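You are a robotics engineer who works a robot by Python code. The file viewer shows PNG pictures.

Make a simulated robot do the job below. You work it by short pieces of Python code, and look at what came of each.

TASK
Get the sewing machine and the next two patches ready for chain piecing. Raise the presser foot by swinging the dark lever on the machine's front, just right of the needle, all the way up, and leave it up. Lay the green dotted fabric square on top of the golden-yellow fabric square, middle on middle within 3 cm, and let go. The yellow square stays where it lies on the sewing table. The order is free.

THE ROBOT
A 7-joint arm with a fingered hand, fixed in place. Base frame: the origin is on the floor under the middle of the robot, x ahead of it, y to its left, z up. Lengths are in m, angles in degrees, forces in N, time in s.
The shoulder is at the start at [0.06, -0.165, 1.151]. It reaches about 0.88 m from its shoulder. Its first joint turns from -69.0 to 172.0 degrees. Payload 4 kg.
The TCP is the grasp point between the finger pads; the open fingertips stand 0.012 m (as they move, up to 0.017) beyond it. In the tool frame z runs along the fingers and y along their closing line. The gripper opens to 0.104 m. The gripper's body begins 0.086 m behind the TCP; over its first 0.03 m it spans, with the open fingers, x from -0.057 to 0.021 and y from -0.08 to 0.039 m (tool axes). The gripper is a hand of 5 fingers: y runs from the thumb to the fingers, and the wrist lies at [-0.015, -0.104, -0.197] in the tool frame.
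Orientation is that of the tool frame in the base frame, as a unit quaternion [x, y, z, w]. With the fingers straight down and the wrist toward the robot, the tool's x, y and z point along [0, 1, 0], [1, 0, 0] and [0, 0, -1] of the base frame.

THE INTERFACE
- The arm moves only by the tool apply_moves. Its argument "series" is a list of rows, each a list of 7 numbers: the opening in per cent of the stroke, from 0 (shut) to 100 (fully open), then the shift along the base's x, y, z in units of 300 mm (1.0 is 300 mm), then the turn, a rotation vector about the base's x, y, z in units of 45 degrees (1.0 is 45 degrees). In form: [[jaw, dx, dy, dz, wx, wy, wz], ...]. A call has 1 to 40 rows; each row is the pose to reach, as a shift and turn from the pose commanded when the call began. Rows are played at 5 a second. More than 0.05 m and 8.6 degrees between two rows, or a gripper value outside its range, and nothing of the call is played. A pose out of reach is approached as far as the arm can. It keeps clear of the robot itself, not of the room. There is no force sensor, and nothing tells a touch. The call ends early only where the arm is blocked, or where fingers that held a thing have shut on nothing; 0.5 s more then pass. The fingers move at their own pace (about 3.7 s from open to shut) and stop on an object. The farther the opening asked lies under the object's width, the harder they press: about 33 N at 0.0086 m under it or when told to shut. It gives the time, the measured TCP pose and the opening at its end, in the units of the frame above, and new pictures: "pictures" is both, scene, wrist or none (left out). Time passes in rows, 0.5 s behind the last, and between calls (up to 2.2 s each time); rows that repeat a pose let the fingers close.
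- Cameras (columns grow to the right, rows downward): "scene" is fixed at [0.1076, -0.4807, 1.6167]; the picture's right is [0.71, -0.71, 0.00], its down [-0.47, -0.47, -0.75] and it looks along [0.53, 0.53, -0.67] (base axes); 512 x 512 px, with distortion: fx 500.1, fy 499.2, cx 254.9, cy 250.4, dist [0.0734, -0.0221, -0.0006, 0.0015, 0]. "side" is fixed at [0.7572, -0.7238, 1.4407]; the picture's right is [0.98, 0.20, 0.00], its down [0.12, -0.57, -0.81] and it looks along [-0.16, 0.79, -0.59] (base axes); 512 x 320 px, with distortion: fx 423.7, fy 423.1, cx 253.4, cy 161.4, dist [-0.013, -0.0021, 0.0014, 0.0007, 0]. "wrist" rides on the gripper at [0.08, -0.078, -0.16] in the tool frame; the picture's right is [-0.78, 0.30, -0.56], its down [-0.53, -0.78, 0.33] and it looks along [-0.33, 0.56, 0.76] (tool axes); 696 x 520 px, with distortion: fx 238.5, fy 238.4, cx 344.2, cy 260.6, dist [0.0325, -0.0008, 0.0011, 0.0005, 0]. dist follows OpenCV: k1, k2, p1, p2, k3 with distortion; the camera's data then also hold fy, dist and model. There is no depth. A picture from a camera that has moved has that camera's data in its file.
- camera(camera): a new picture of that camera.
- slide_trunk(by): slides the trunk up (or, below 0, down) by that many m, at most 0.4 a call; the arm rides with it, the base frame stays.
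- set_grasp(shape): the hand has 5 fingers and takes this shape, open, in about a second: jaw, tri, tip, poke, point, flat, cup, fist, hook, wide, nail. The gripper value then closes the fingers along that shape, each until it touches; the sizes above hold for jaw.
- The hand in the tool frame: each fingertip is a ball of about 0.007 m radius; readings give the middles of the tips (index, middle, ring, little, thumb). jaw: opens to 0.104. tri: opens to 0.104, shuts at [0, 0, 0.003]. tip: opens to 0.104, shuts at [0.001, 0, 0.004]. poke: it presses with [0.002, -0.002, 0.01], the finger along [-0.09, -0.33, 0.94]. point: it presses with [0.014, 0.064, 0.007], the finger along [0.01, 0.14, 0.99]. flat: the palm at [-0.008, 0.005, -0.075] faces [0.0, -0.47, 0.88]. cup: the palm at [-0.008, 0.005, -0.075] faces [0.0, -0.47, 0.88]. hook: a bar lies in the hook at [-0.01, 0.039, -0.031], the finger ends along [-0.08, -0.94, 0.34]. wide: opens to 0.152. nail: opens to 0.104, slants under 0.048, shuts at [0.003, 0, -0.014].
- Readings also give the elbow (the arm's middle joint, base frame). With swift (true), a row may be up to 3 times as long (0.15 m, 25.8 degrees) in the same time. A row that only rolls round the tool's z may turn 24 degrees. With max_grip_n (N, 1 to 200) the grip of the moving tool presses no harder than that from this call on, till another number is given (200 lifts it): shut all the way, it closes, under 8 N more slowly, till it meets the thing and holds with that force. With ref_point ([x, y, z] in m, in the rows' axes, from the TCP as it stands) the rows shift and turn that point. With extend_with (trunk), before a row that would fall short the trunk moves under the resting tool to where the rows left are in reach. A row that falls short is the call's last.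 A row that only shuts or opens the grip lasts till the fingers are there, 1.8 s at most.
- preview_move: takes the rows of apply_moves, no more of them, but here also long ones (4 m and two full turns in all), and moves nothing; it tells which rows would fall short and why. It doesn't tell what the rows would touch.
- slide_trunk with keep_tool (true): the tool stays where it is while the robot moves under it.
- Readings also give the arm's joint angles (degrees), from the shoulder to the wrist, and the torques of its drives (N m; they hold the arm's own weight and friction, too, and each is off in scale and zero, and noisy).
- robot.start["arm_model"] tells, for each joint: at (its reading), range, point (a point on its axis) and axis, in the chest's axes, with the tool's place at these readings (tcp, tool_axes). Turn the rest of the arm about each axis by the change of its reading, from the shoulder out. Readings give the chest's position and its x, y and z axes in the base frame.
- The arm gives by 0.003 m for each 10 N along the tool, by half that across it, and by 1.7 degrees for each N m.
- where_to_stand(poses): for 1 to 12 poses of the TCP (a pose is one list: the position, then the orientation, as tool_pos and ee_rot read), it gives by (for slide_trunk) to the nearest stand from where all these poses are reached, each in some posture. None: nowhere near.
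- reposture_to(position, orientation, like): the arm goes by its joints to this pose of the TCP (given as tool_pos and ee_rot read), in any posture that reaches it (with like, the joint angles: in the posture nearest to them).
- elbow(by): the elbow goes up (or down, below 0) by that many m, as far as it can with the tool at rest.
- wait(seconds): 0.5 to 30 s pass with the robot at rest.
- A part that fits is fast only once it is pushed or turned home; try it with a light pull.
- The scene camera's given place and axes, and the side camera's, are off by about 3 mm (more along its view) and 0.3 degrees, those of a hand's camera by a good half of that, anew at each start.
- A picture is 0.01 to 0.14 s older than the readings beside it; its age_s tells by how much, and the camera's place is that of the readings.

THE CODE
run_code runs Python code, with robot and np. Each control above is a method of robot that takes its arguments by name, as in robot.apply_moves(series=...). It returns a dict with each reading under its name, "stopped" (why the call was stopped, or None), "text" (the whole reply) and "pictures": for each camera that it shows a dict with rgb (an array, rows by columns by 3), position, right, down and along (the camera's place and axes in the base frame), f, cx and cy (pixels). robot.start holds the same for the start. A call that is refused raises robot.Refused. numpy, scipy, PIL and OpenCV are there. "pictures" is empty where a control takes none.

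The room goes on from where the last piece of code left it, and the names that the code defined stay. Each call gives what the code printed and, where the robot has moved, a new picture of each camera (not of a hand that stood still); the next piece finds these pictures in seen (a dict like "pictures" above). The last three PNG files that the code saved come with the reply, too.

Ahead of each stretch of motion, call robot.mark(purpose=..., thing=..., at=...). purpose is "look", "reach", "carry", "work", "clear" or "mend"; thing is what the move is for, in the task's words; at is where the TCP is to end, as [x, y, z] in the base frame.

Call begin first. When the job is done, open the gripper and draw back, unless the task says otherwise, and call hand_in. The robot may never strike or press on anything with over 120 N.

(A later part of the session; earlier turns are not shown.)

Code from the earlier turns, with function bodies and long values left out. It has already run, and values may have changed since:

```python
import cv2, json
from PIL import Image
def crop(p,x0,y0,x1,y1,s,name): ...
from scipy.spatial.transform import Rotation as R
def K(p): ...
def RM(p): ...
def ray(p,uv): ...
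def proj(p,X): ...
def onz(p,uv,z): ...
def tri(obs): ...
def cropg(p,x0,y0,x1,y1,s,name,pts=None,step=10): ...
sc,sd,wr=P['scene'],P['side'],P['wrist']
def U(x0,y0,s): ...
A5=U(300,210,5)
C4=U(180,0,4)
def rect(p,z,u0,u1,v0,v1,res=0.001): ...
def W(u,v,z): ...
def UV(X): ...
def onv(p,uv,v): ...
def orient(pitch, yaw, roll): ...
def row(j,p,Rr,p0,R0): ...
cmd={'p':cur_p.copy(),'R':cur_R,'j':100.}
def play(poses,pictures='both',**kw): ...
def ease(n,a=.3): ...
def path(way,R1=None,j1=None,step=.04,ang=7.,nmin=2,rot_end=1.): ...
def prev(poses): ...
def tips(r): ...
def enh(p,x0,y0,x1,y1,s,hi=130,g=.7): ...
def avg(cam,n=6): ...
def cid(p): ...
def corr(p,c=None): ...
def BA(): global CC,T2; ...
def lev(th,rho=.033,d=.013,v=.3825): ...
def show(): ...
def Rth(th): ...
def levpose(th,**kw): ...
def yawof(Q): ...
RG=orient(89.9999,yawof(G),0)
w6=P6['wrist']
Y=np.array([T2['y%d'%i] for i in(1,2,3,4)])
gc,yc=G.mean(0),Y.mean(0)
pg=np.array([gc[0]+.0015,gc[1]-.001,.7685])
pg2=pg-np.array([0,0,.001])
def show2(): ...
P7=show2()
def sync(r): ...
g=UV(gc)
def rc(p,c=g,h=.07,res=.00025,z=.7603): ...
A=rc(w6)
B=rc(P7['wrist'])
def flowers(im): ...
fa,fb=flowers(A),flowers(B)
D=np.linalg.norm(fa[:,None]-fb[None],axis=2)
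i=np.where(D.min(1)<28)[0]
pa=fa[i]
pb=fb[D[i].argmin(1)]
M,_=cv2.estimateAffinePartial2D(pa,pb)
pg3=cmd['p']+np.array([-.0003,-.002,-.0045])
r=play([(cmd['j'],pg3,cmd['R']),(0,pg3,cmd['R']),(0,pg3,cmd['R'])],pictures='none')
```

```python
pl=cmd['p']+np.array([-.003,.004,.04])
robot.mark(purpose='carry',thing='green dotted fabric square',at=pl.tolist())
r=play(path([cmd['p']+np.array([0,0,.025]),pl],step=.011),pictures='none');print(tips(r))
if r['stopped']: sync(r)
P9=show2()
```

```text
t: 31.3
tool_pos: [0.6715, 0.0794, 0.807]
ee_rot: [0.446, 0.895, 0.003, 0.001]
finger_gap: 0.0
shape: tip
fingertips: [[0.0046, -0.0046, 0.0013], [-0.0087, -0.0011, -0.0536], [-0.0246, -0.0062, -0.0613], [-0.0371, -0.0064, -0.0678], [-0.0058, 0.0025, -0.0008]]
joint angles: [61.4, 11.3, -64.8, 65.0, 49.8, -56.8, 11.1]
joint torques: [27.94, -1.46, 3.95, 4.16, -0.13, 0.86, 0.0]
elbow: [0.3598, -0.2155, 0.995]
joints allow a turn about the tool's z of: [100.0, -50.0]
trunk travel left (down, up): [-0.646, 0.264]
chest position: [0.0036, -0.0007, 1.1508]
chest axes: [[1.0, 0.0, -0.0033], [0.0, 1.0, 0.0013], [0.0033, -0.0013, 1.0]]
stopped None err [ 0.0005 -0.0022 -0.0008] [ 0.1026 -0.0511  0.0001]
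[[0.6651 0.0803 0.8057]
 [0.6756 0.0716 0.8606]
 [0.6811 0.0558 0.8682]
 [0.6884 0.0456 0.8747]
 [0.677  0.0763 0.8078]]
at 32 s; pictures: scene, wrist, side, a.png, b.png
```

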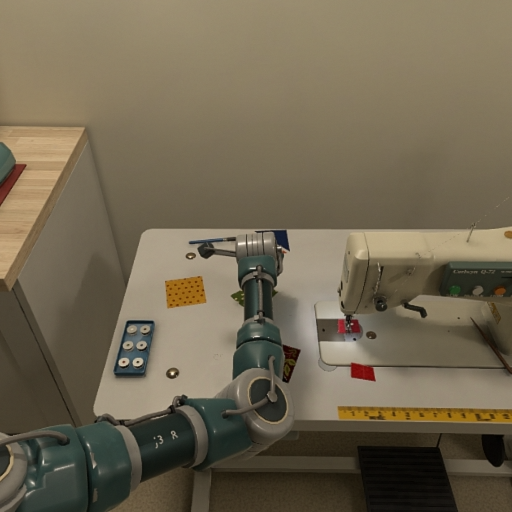

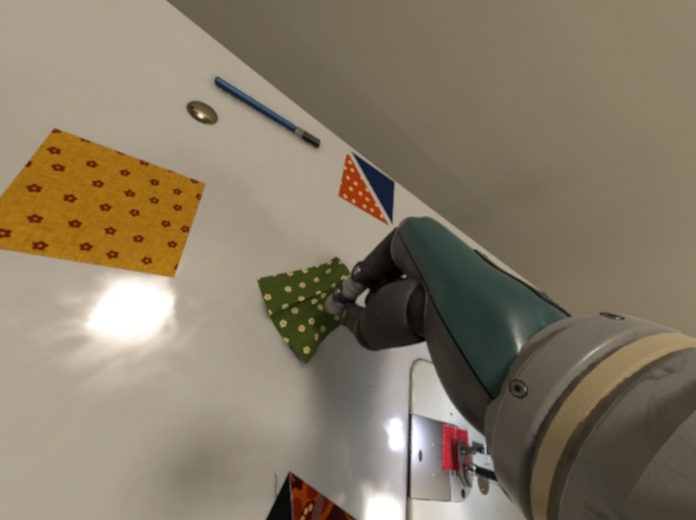

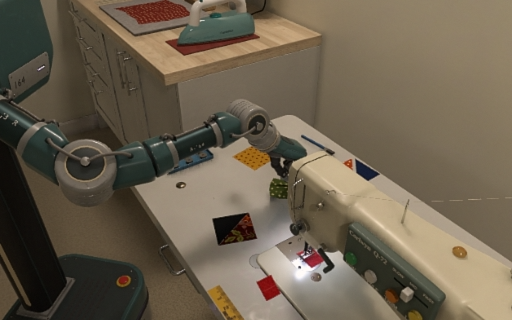

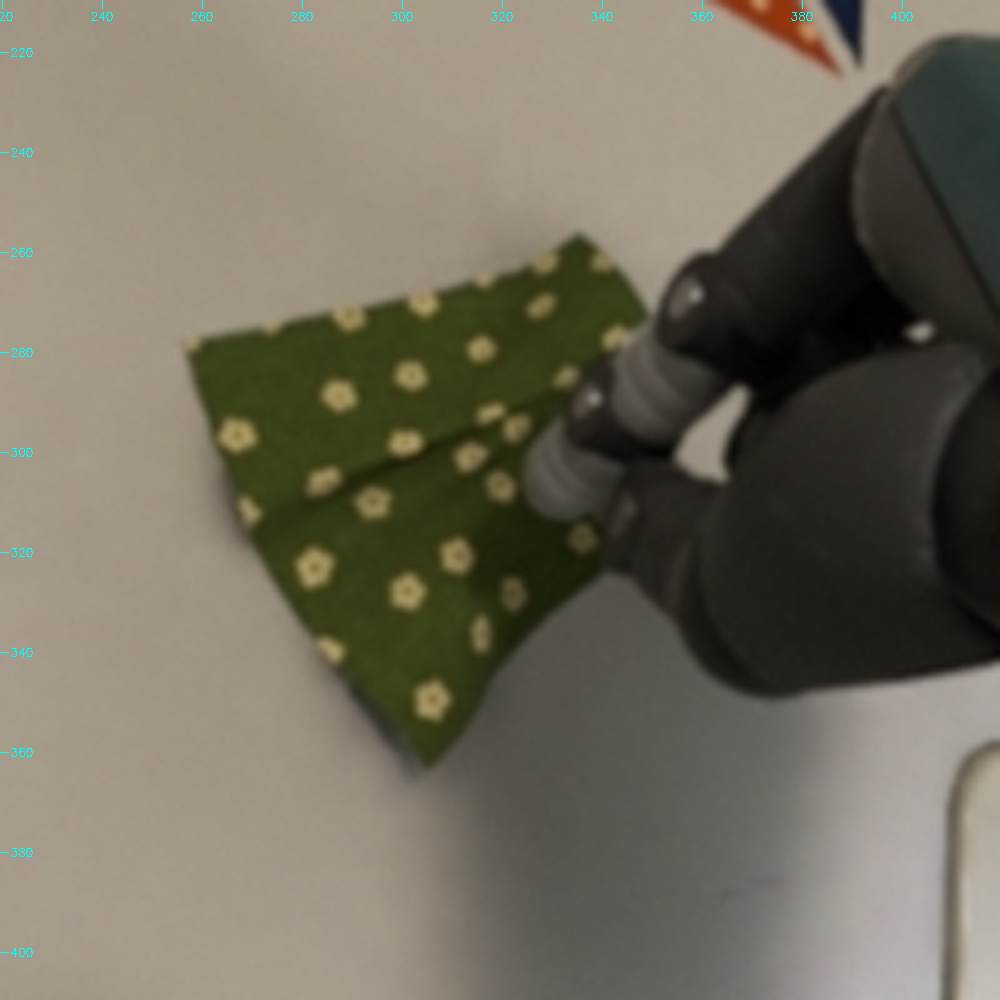

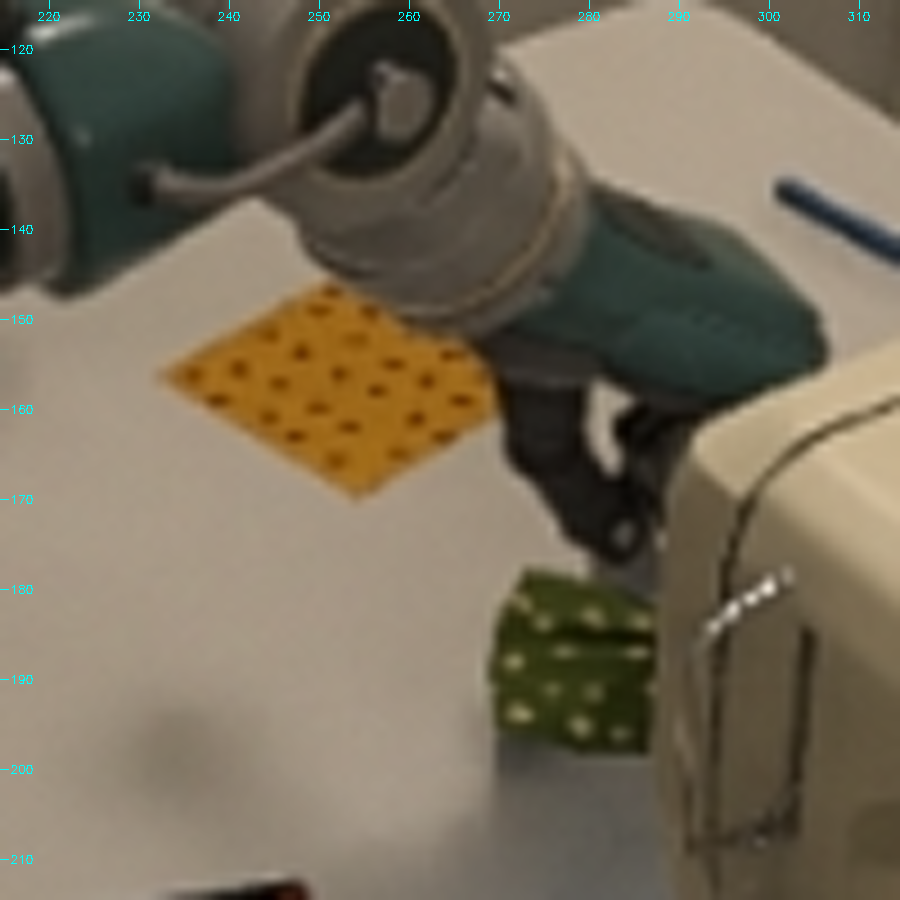

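```python
robot.mark(purpose='mend',thing='green dotted fabric square',at=cmd['p'].tolist())
r=robot.set_grasp(shape='tri');print(r['text']);cmd['j']=100
P10=show2()
Image.fromarray(np.hstack([rc(P10['wrist'],h=.08,res=.0004),rc(P10['side'],h=.08,res=.0004),rc(P10['scene'],h=.08,res=.0004)])).save('c.png')
```

```text
t: 33.3
tool_pos: [0.6713, 0.0796, 0.8067]
ee_rot: [0.446, 0.895, 0.003, 0.001]
finger_gap: 0.0939
shape: tri
fingertips: [[0.0112, 0.0526, 0.0041], [-0.0087, 0.0553, 0.0041], [-0.0251, -0.0087, -0.0556], [-0.036, -0.0075, -0.0631], [-0.0027, -0.06, 0.0005]]
joint angles: [61.3, 11.3, -64.8, 65.0, 49.8, -56.8, 11.1]
joint torques: [28.04, -0.58, 4.04, 4.54, -0.12, 0.91, 0.05]
elbow: [0.3581, -0.2141, 0.9961]
trunk travel left (down, up): [-0.646, 0.264]
chest position: [0.0036, -0.0007, 1.1508]
chest axes: [[1.0, 0.0, -0.0033], [0.0, 1.0, 0.0012], [0.0033, -0.0012, 1.0]]
at 34 s; pictures: scene, wrist, side, a.png, b.png, c.png
```

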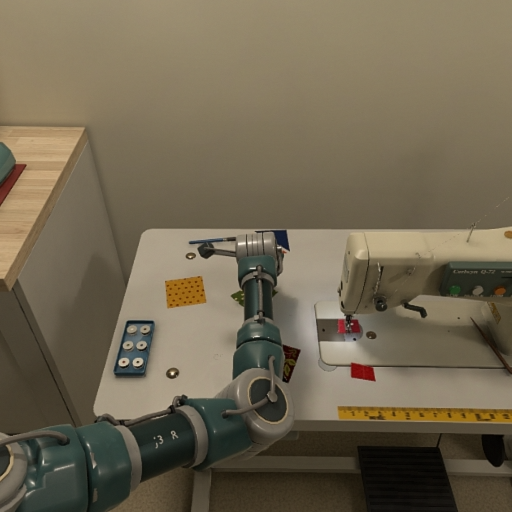

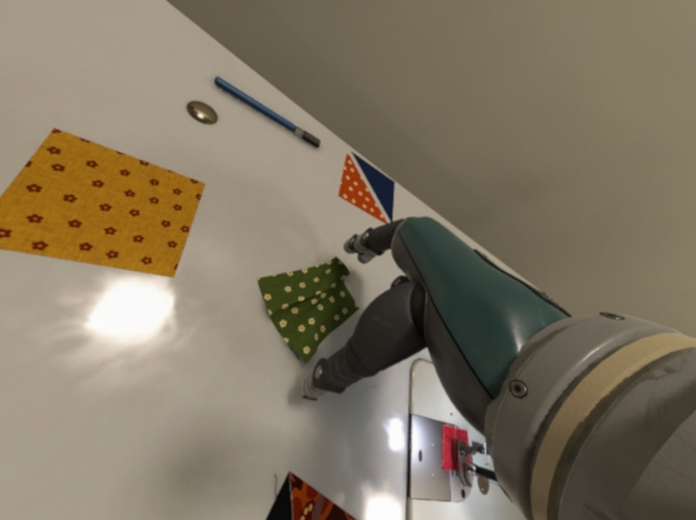

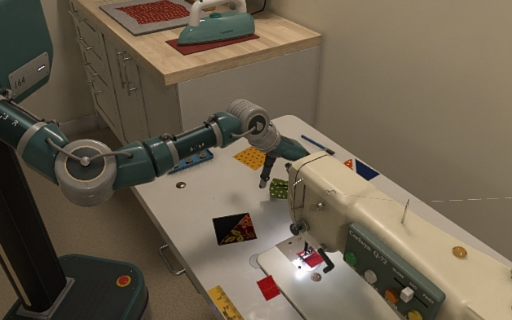

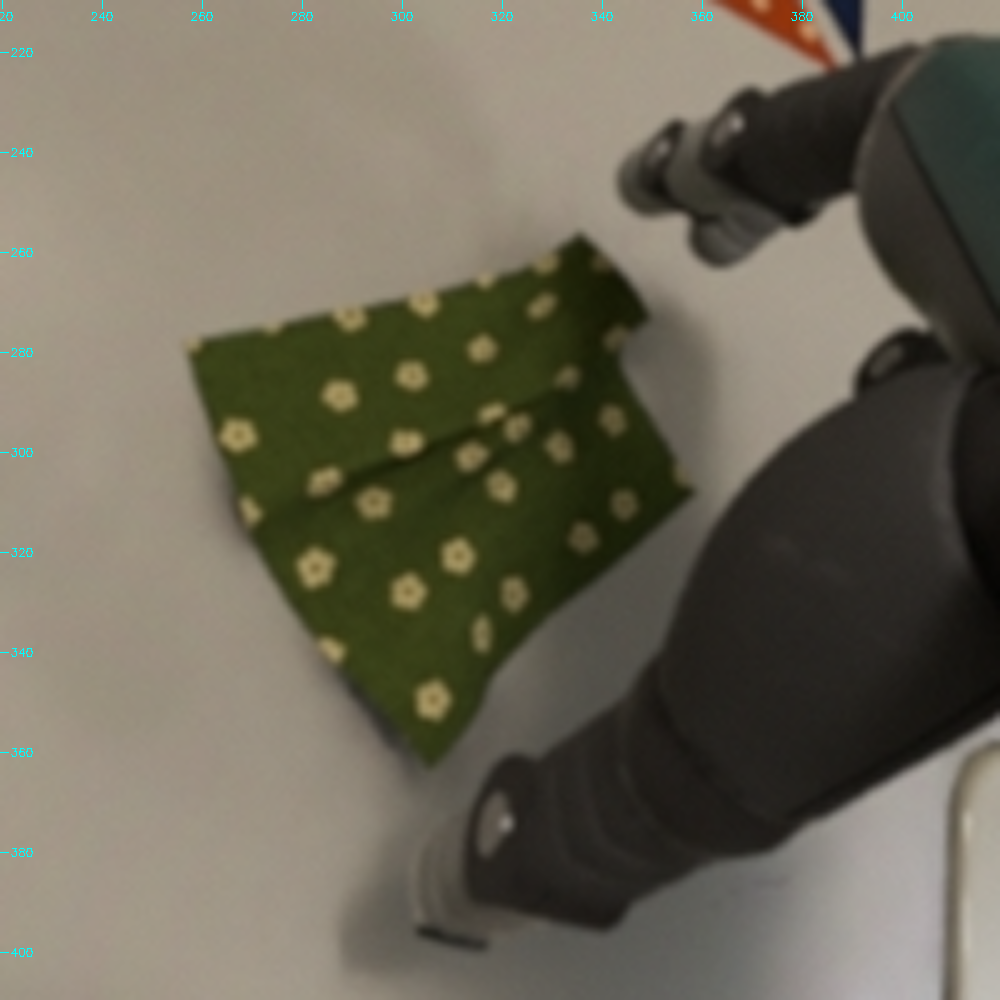

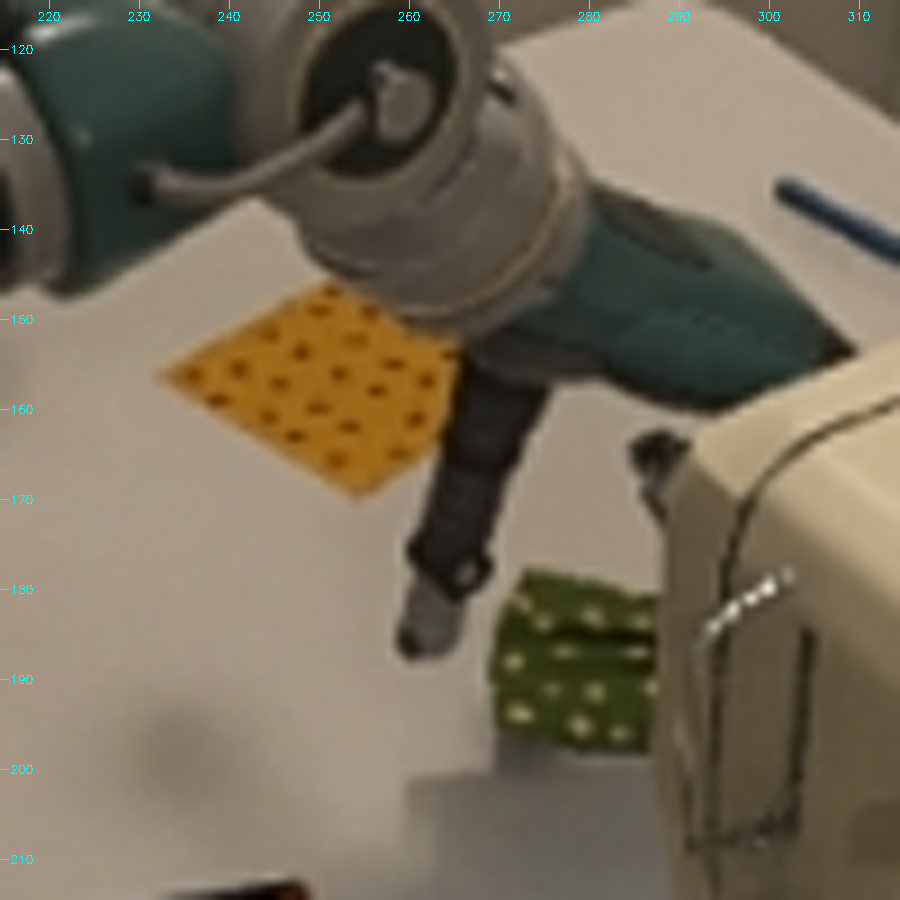

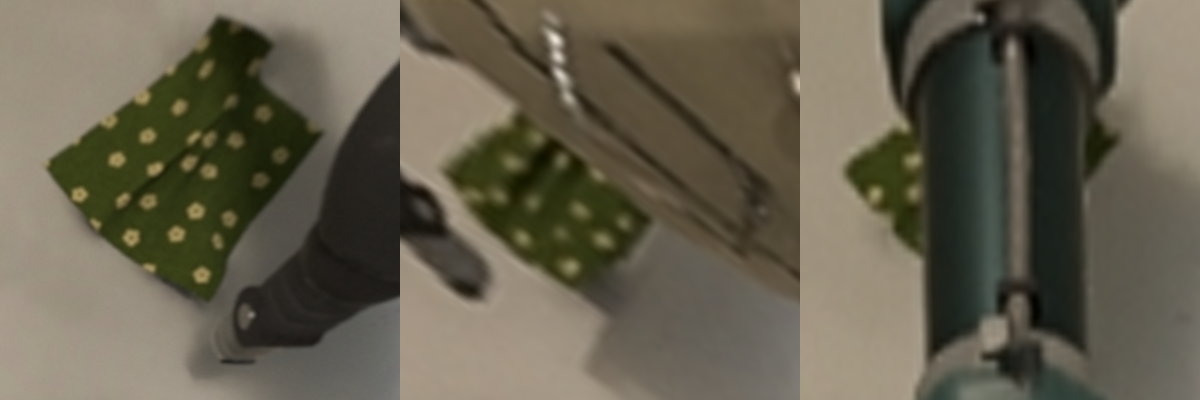

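```python
RG2=orient(89.9999,-42,0)
pc=W(.420,.549,.786)
ps=path([W(.420,.545,.812),pc],RG2,j1=35,ang=5.5)
# lead the fingers a little, as they are slower than the arm
n=len(ps);ps=[(max(35,100-65*(i+1)/(n-3)),p,Rr) for i,(j,p,Rr) in enumerate(ps)]
print(n)
pv=robot.preview_move(series=[row(j,p,Rr,cmd['p'],cmd['R']) for j,p,Rr in ps+[(35,W(.42,.549,.767),RG2)]])['text'];print(pv)
if pv.startswith('every row'):
    robot.mark(purpose='mend',thing='green dotted fabric square',at=pc.tolist())
    r=play(ps,pictures='none');print(UV(tips(r)))
    if r['stopped']: sync(r)
    P11=show2()
    im=rc(P11['wrist'],h=.08,res=.0002).copy()
    for t in UV(tips(r))[[0,1,4]]: cv2.circle(im,(int((t[0]-g[0]+.08)/.0002),int((g[1]+.08-t[1])/.0002)),8,(255,0,255),-1)
    Image.fromarray(im).save('c.png')
```

```text
13
would fall short: row 12, 13, 14 (row 12: the arm is stretched; short by 0.003 m and 4.0 degrees; the last pose is in reach with the trunk moved by -0.1 m; with extend_with the robot looks for a place from which the rows are in reach)
fingertips at the last pose, as now bent (base frame): [[0.679, 0.149, 0.763], [0.697, 0.149, 0.762], [0.709, 0.082, 0.822], [0.72, 0.08, 0.828], [0.683, 0.03, 0.765]]
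at 34 s; pictures: scene, wrist, side
```

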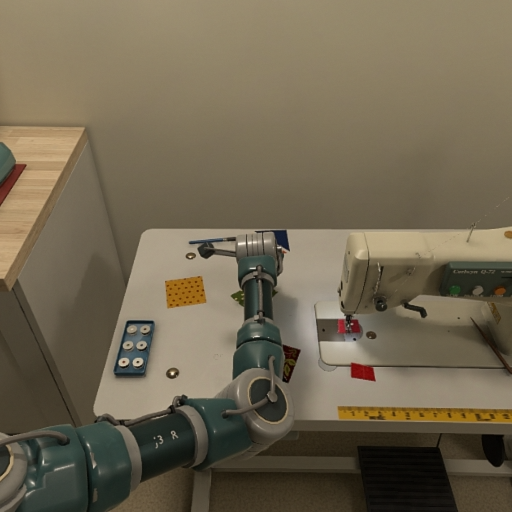

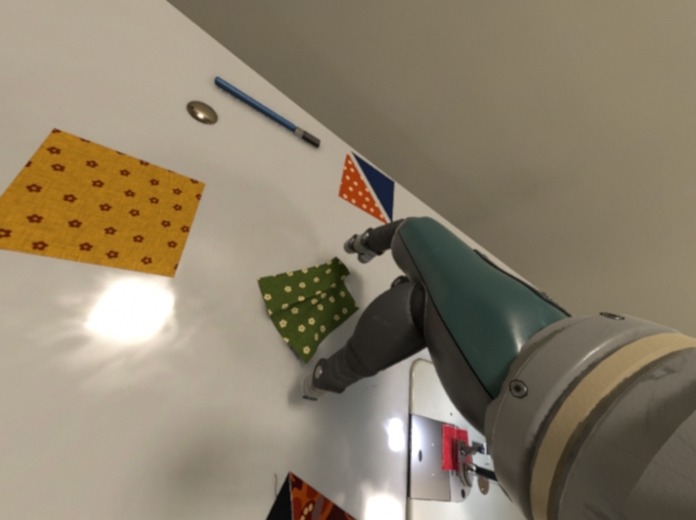

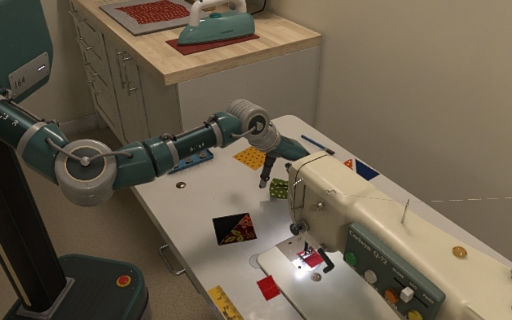

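```python
for yaw in(-24,-28,-32,-36):
    Rr=orient(89.9999,yaw,0);p=W(.42,.548,.767)
    wp=p+Rr.apply([-.015,-.104,-.197])
    print(yaw,UV(wp),np.linalg.norm(wp-[.063,-.162,1.151]),robot.preview_move(series=[row(35,p,Rr,cmd['p'],cmd['R'])])['text'].split('\n')[0])
print('head left', UV(tri([(corr(sc),A5(245,213)),(corr(wr),C4(246,71))])[0]),UV(onv(corr(sc),A5(190,405),.44)))
```

```text
-24 [0.476  0.4591 0.964 ] 0.6444687113237487 every row is in reach
-28 [0.4821 0.4632 0.964 ] 0.6508465423526755 every row is in reach
-32 [0.4878 0.4678 0.964 ] 0.657430818741646 every row is in reach
-36 [0.4933 0.4727 0.964 ] 0.6641838090910993 every row is in reach
head left [0.5891 0.4332 0.9936] [0.5813 0.44   0.8844]
at 34 s; pictures: scene, wrist, side
```

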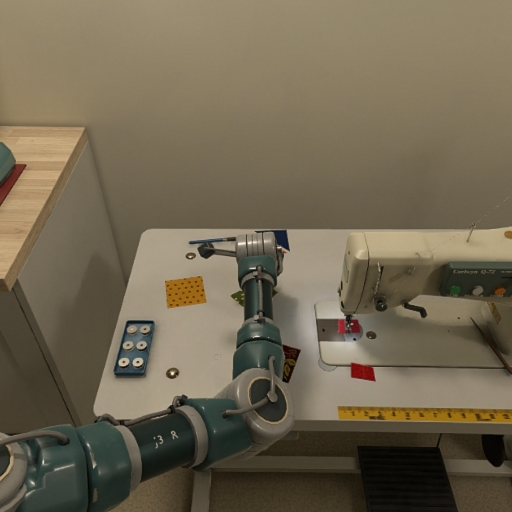

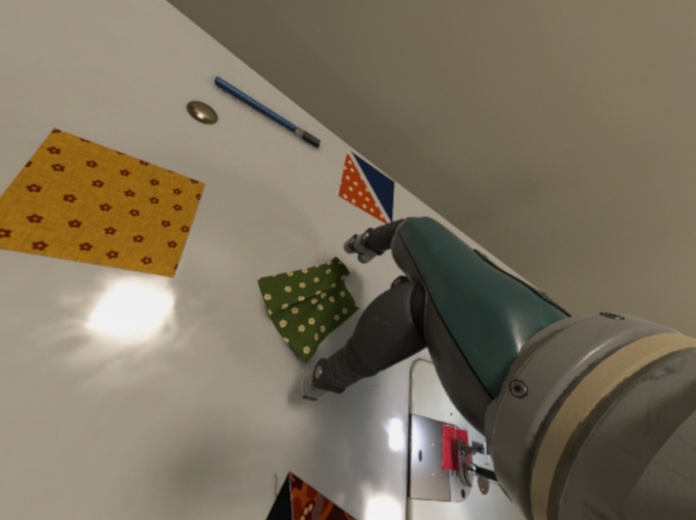

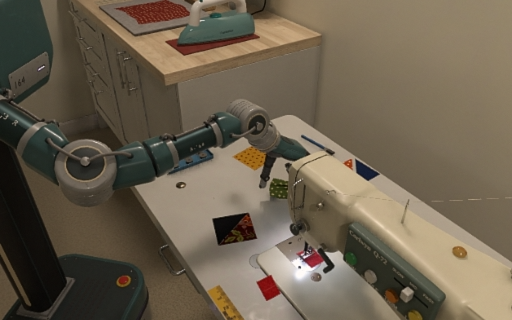

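```python
RG2=orient(89.9999,-30,0)
pc=W(.419,.547,.786)
ps=path([W(.419,.544,.812),pc],RG2,j1=35,ang=4.5)
n=len(ps);ps=[(max(35,100-65*(i+1)/(n-3)),p,Rr) for i,(j,p,Rr) in enumerate(ps)]
robot.mark(purpose='mend',thing='green dotted fabric square',at=pc.tolist())
r=play(ps,pictures='none');print(UV(tips(r)))
if r['stopped']: sync(r)
P11=show2()
def topview(p,r,c=g,h=.08,res=.0002,extra=()):
    im=rc(p,c=c,h=h,res=res).copy()
    for t in list(UV(tips(r))[[0,1,4]])+list(extra): cv2.circle(im,(int((t[0]-c[0]+h)/res),int((c[1]+h-t[1])/res)),6,(255,0,255),-1)
    Image.fromarray(im).save('c.png')
topview(P11['wrist'],r)
```

```text
t: 37.2
tool_pos: [0.6837, 0.0906, 0.7847]
ee_rot: [0.129, 0.992, 0.002, 0.001]
finger_gap: 0.0345
shape: tri
fingertips: [[0.0089, 0.025, 0.0045], [-0.0098, 0.0247, 0.0039], [-0.0247, -0.0078, -0.0564], [-0.0357, -0.0075, -0.0611], [0.0, -0.026, 0.0034]]
joint angles: [66.4, -1.3, -56.4, 29.9, 80.7, -62.2, -58.5]
joint torques: [31.27, -1.69, 2.63, 4.84, 0.49, 0.33, 0.0]
elbow: [0.3758, -0.1398, 1.0252]
joints allow a turn about the tool's z of: [120.0, 0.0]
trunk travel left (down, up): [-0.646, 0.264]
chest position: [0.0039, -0.0004, 1.1508]
chest axes: [[1.0, 0.0, -0.0035], [0.0, 1.0, 0.001], [0.0035, -0.001, 1.0]]
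stopped None err [ 0.0006  0.0001 -0.0013] [ 0.2121 -0.1434  0.1816]
[[0.3991 0.5647 0.7803]
 [0.4154 0.5738 0.7809]
 [0.4447 0.5529 0.8411]
 [0.4541 0.5587 0.8458]
 [0.4325 0.5251 0.7812]]
at 37 s; pictures: scene, wrist, side, a.png, b.png, c.png
```

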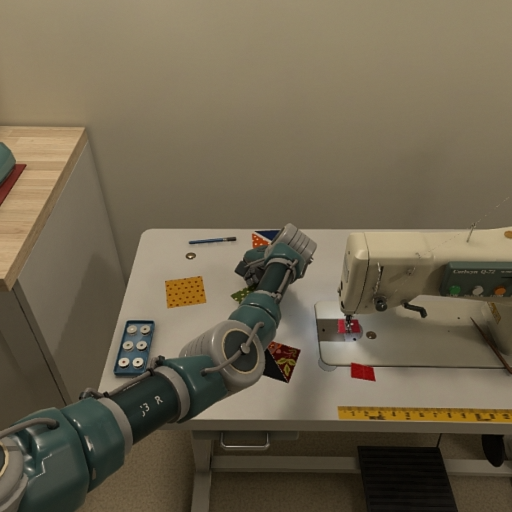

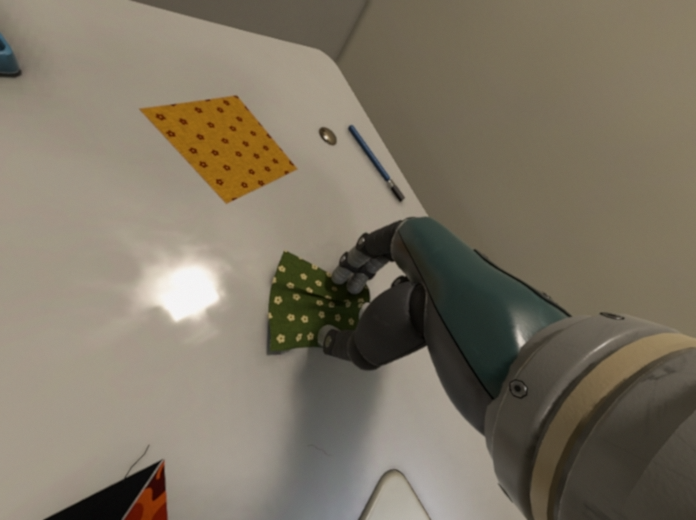

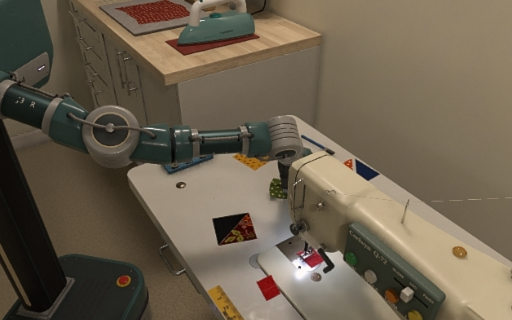

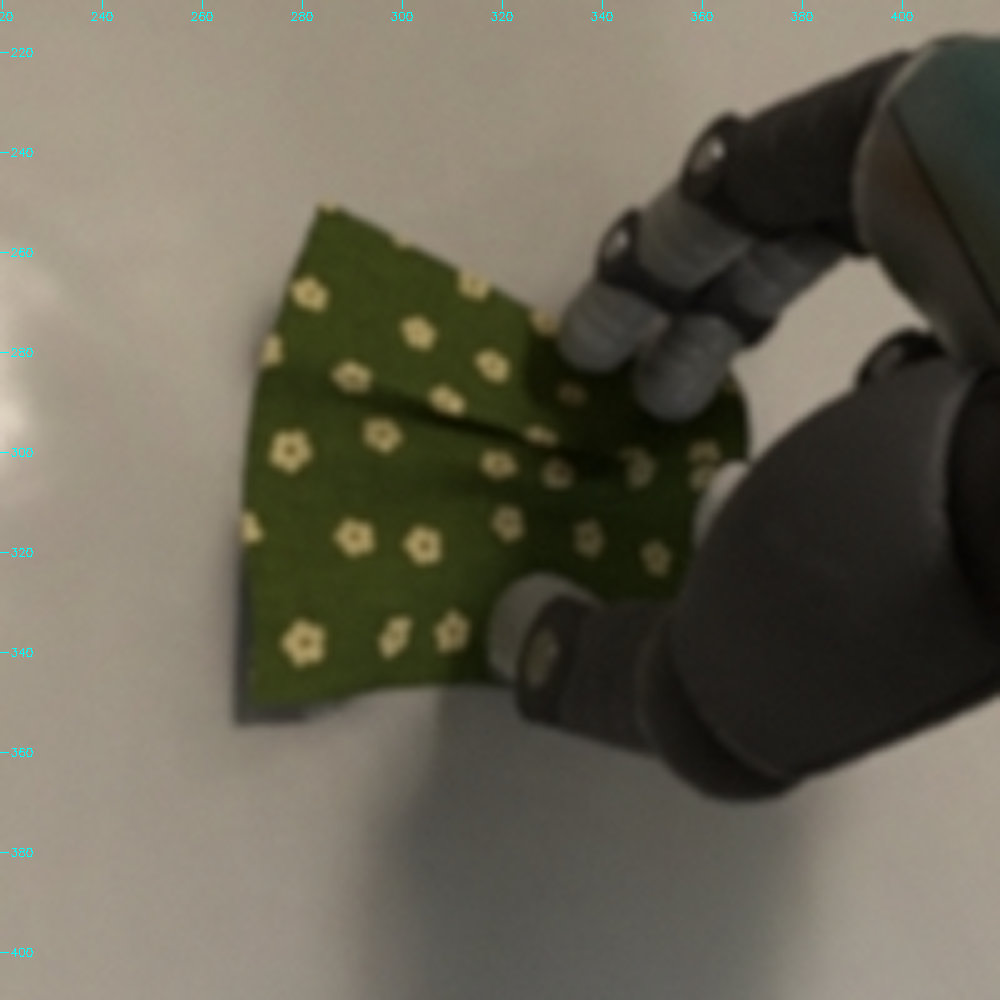

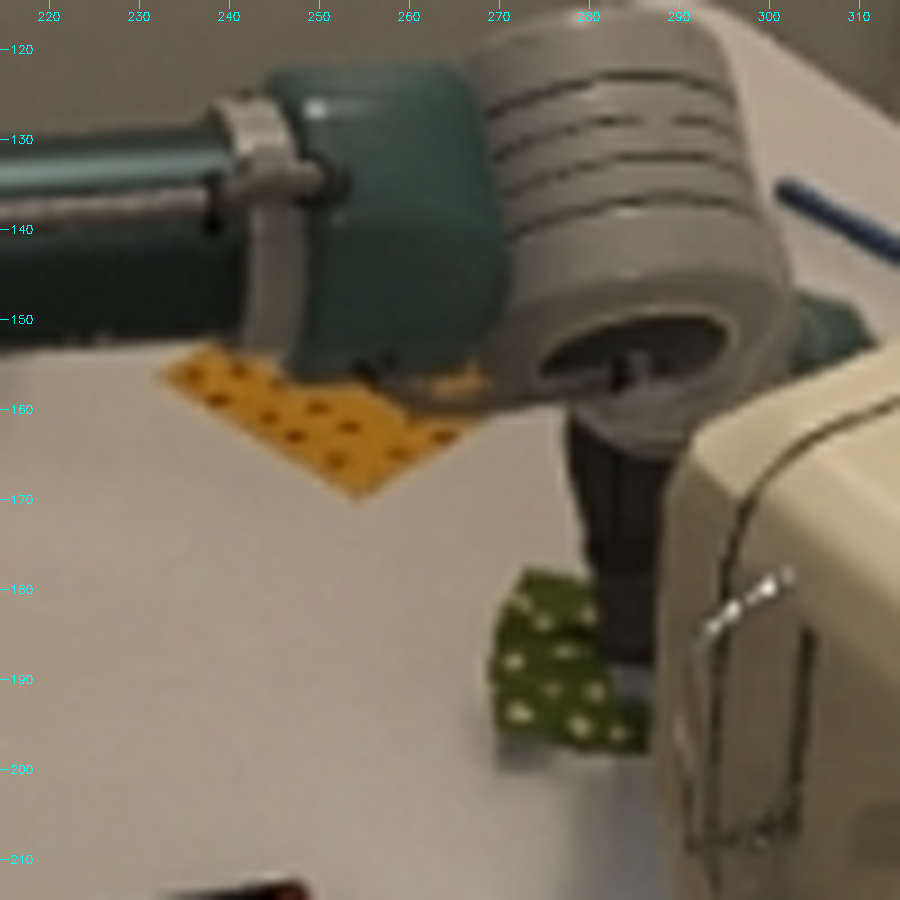

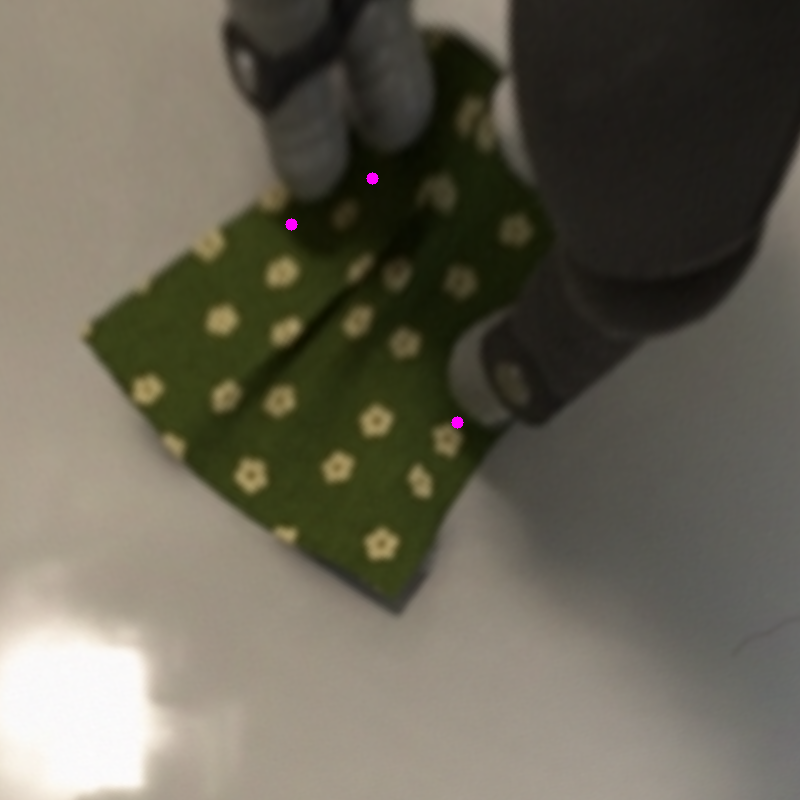

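```python
pd=W(.420,.546,.7693)
robot.mark(purpose='mend',thing='green dotted fabric square',at=pd.tolist())
ps=path([pd],step=.008)+[(0,pd,RG2),(0,pd,RG2)]
r=play(ps,pictures='none',max_grip_n=12);print(UV(tips(r)))
if r['stopped']: sync(r)
P12=show2()
```

```text
t: 40.8
tool_pos: [0.6849, 0.0881, 0.774]
ee_rot: [0.129, 0.992, 0.002, 0.001]
finger_gap: 0.0001
shape: tri
fingertips: [[0.0077, 0.0001, 0.0027], [-0.0073, 0.0022, 0.0053], [-0.0243, -0.0074, -0.0624], [-0.036, -0.008, -0.0671], [0.0, -0.0085, 0.0043]]
joint angles: [68.0, -2.4, -63.4, 25.2, 88.9, -59.3, -61.8]
joint torques: [21.42, -0.99, 1.17, 2.61, -0.04, 0.26, 0.02]
elbow: [0.3757, -0.1326, 1.0326]
joints allow a turn about the tool's z of: [120.0, 0.0]
trunk travel left (down, up): [-0.646, 0.264]
chest position: [0.0013, -0.002, 1.1513]
chest axes: [[1.0, 0.0, -0.002], [0.0, 1.0, 0.0013], [0.002, -0.0013, 1.0]]
stopped None err [ 0.0018 -0.001   0.0047] [ 0.2121 -0.1434  0.1816]
[[0.4153 0.5428 0.7713]
 [0.4272 0.5522 0.7687]
 [0.4468 0.5521 0.8364]
 [0.4572 0.5575 0.8411]
 [0.4263 0.5393 0.7697]]
at 42 s; pictures: scene, wrist, side, a.png, b.png
```

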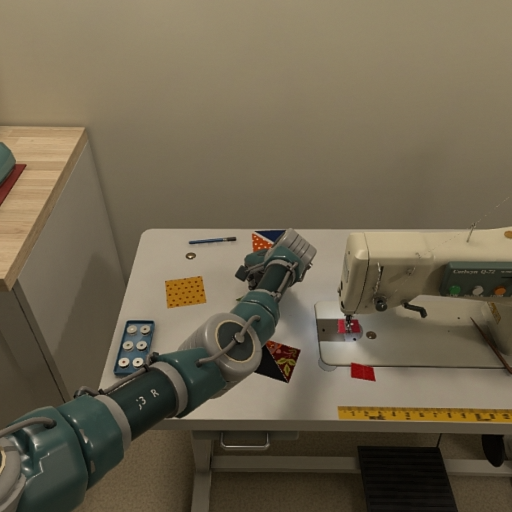

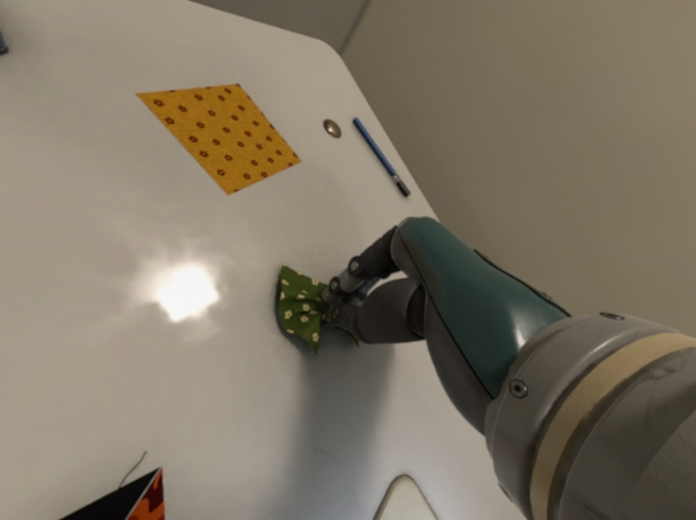

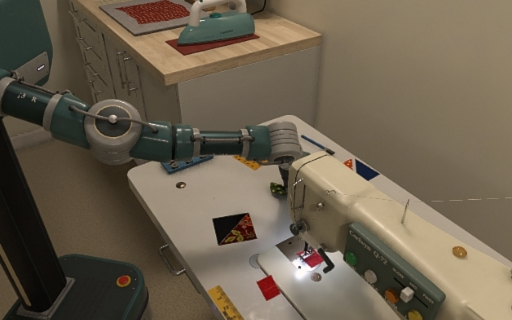

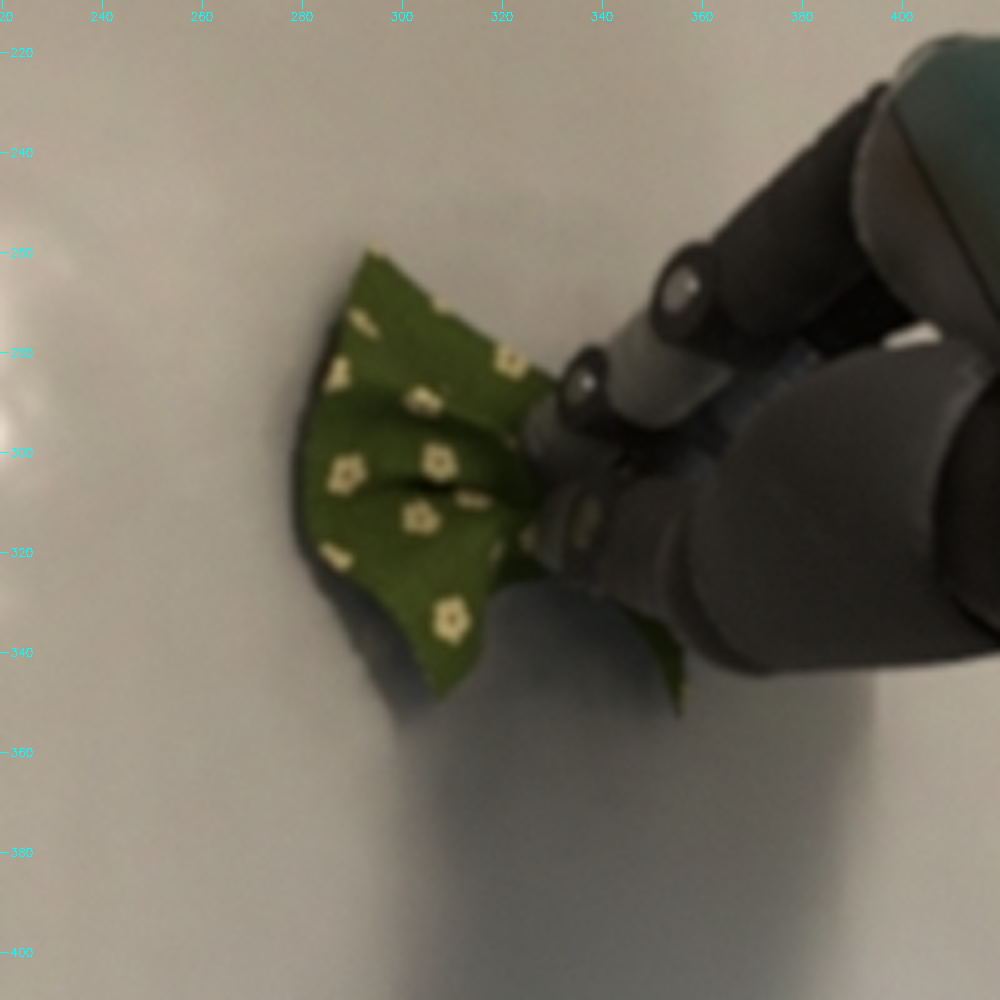

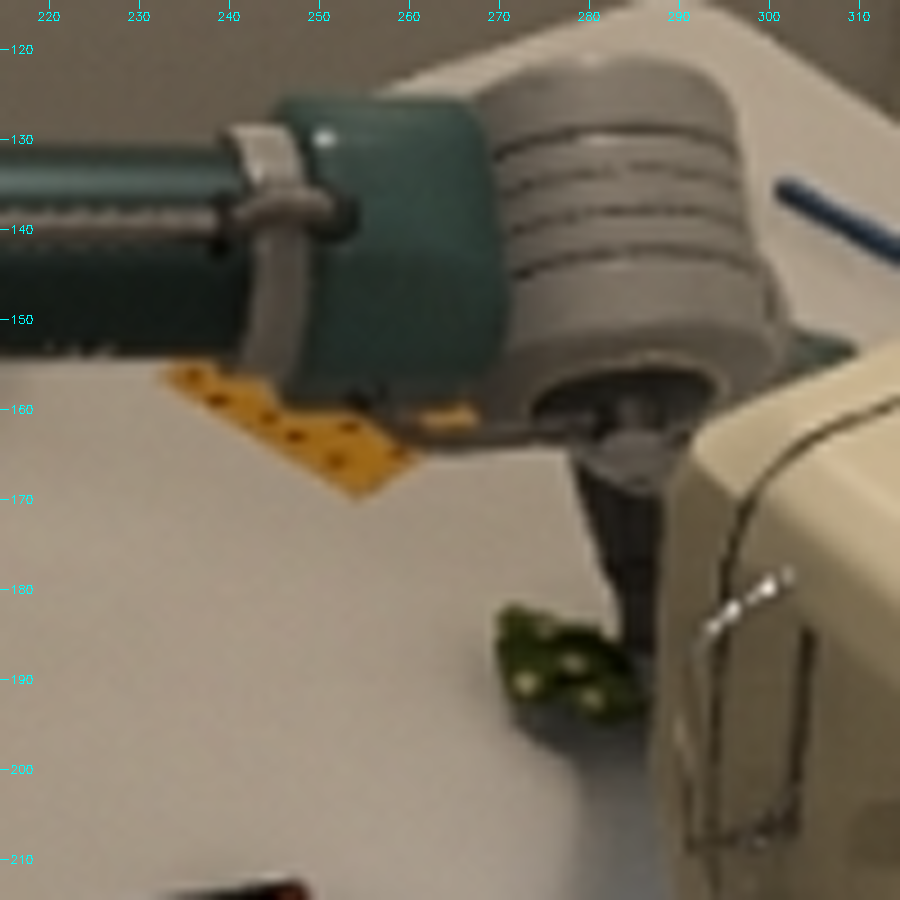

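```python
pl=W(.400,.546,.826)
robot.mark(purpose='carry',thing='green dotted fabric square',at=pl.tolist())
r=play(path([W(.420,.546,.81),pl],orient(89.9999,-26,0),step=.012),pictures='none');print(UV(tips(r)))
if r['stopped']: sync(r)
P13=show2()
```

```text
t: 44.3
tool_pos: [0.6698, 0.1032, 0.8247]
ee_rot: [0.167, 0.986, -0.001, 0.0]
finger_gap: 0.0001
shape: tri
fingertips: [[0.0114, 0.0013, 0.0039], [-0.0073, 0.0022, 0.0053], [-0.0249, -0.0039, -0.0658], [-0.0368, -0.0061, -0.0695], [0.0013, -0.0067, 0.0036]]
joint angles: [70.3, 6.1, -70.8, 47.1, 86.6, -58.1, -39.7]
joint torques: [29.14, -0.77, 3.63, 2.89, 0.34, 0.63, 0.01]
elbow: [0.3803, -0.1847, 1.0408]
joints allow a turn about the tool's z of: [130.0, -20.0]
trunk travel left (down, up): [-0.646, 0.264]
chest position: [0.0061, -0.0011, 1.1502]
chest axes: [[1.0, 0.0, -0.0035], [0.0, 1.0, 0.0011], [0.0035, -0.0011, 1.0]]
stopped None err [ 0.0009 -0.     -0.0013] [-0.1131  0.0189 -0.2261]
[[0.3898 0.5428 0.8208]
 [0.4063 0.5517 0.8194]
 [0.4247 0.554  0.8905]
 [0.4364 0.5572 0.8942]
 [0.4024 0.54   0.8211]]
at 46 s; pictures: scene, wrist, side, a.png, b.png
```

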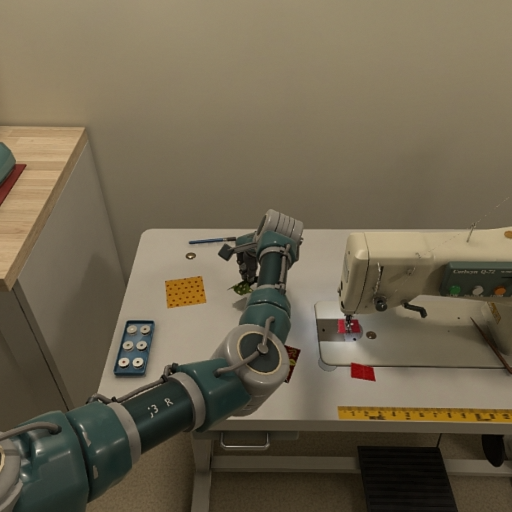

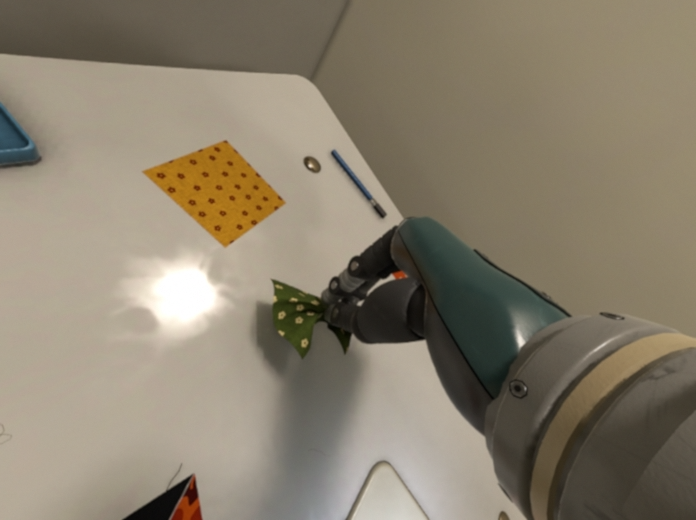

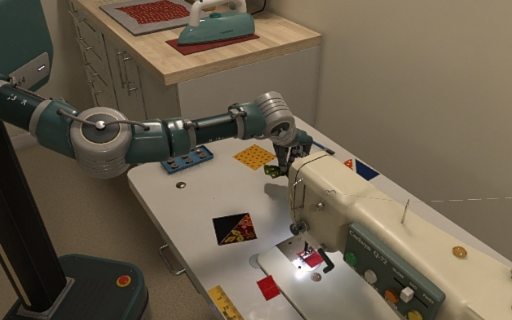

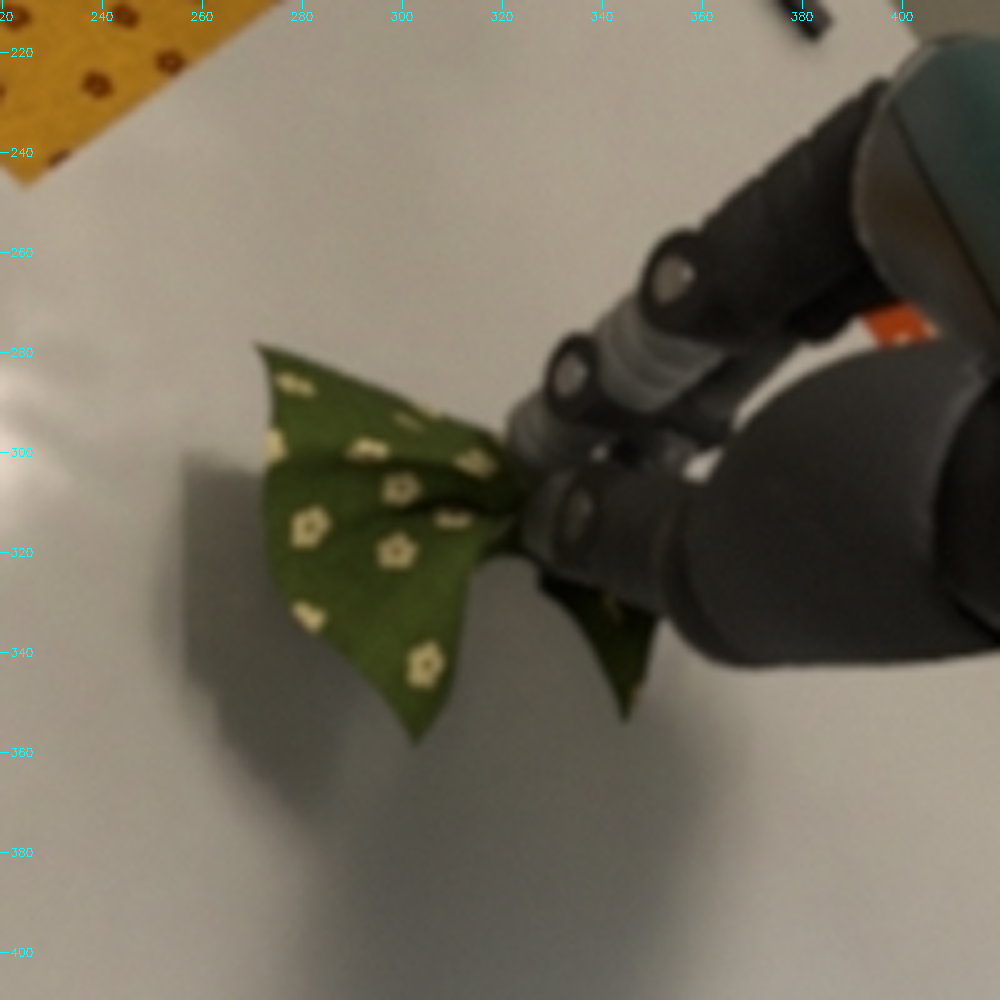

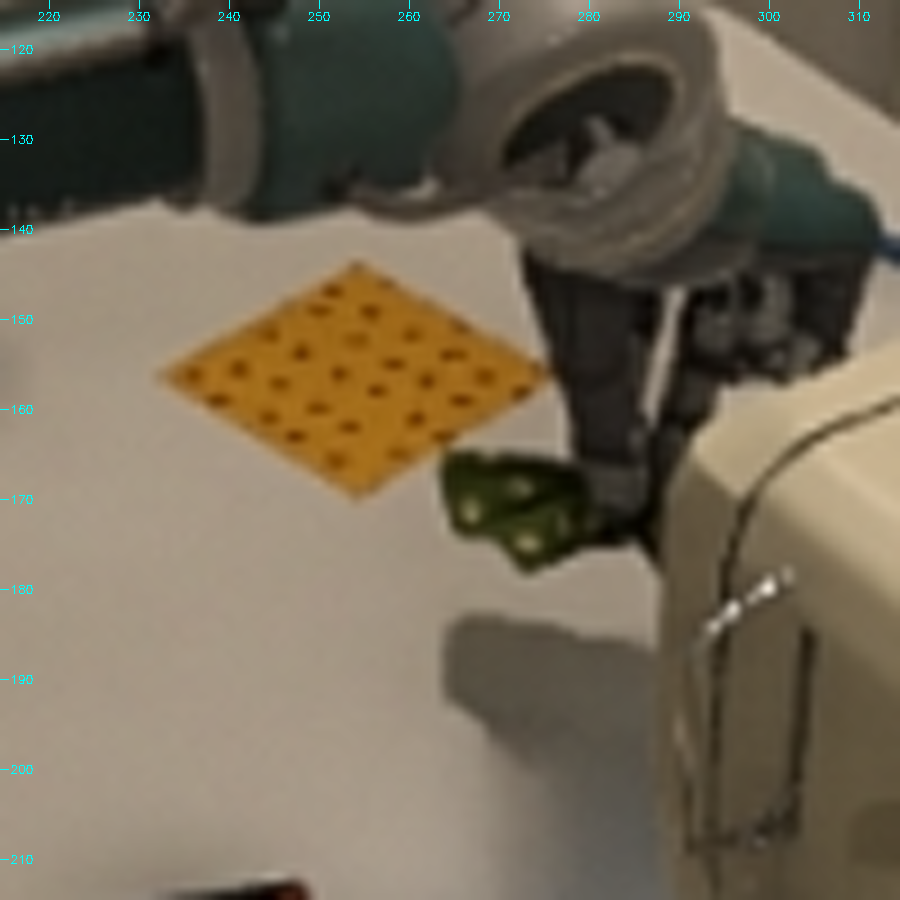

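```python
a=U(220,210,5)
w=corr(P12['wrist'])
c1,c4,c3=[UV(onz(w,a(*q),.768)) for q in((370,248),(440,700),(683,715))]
d=c1-c4;e=c3-c4;yaw_c=(np.degrees(np.arctan2(d[0],d[1]))+np.degrees(np.arctan2(e[0],e[1]))-90)/2
print(c1,c4,c3,yaw_c,(c1+c3)/2)
yawP=float(np.clip(yawof(Y)+(-30-yaw_c),-12,8));print(yawP)
RP=orient(89.9999,yawP,0);y=UV(yc)
pp_=W(y[0],y[1],.792)
robot.mark(purpose='carry',thing='green dotted fabric square',at=pp_.tolist())
r=play(path([W(.30,.551,.838),W(y[0],y[1],.835),pp_],RP,step=.024,ang=5),pictures='none');print(UV(tips(r)))
if r['stopped']: sync(r)
P14=show2();topview(P14['wrist'],r,c=y,extra=UV(Y))
```

```text
[0.3704 0.5342 0.768 ] [0.433  0.5053 0.768 ] [0.4609 0.5384 0.768 ] -57.5773565122913 [0.4157 0.5363 0.768 ]
8.0
t: 49.7
tool_pos: [0.5696, 0.2135, 0.7911]
ee_rot: [0.444, 0.896, 0.001, 0.0]
finger_gap: 0.0001
shape: tri
fingertips: [[0.0114, 0.0013, 0.0039], [-0.0073, 0.0022, 0.0053], [-0.0249, -0.0039, -0.0658], [-0.0368, -0.0061, -0.0695], [0.0013, -0.0067, 0.0036]]
joint angles: [65.9, 2.0, -84.7, 73.5, 42.2, -57.3, 41.1]
joint torques: [25.18, -1.58, 4.38, 3.52, -0.31, 0.72, 0.02]
elbow: [0.3719, -0.1559, 1.0143]
joints allow a turn about the tool's z of: [70.0, -80.0]
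trunk travel left (down, up): [-0.646, 0.264]
chest position: [0.0025, -0.0007, 1.1512]
chest axes: [[1.0, 0.0, -0.0031], [0.0, 1.0, 0.0005], [0.0031, -0.0005, 1.0]]
stopped None err [-0.0001 -0.001  -0.0009] [ 0.1025 -0.0511  0.2799]
[[0.2407 0.5566 0.7872]
 [0.2593 0.5549 0.7858]
 [0.276  0.5464 0.8569]
 [0.2875 0.5426 0.8606]
 [0.2496 0.5473 0.7875]]
at 52 s; pictures: scene, wrist, side, a.png, b.png, c.png
```

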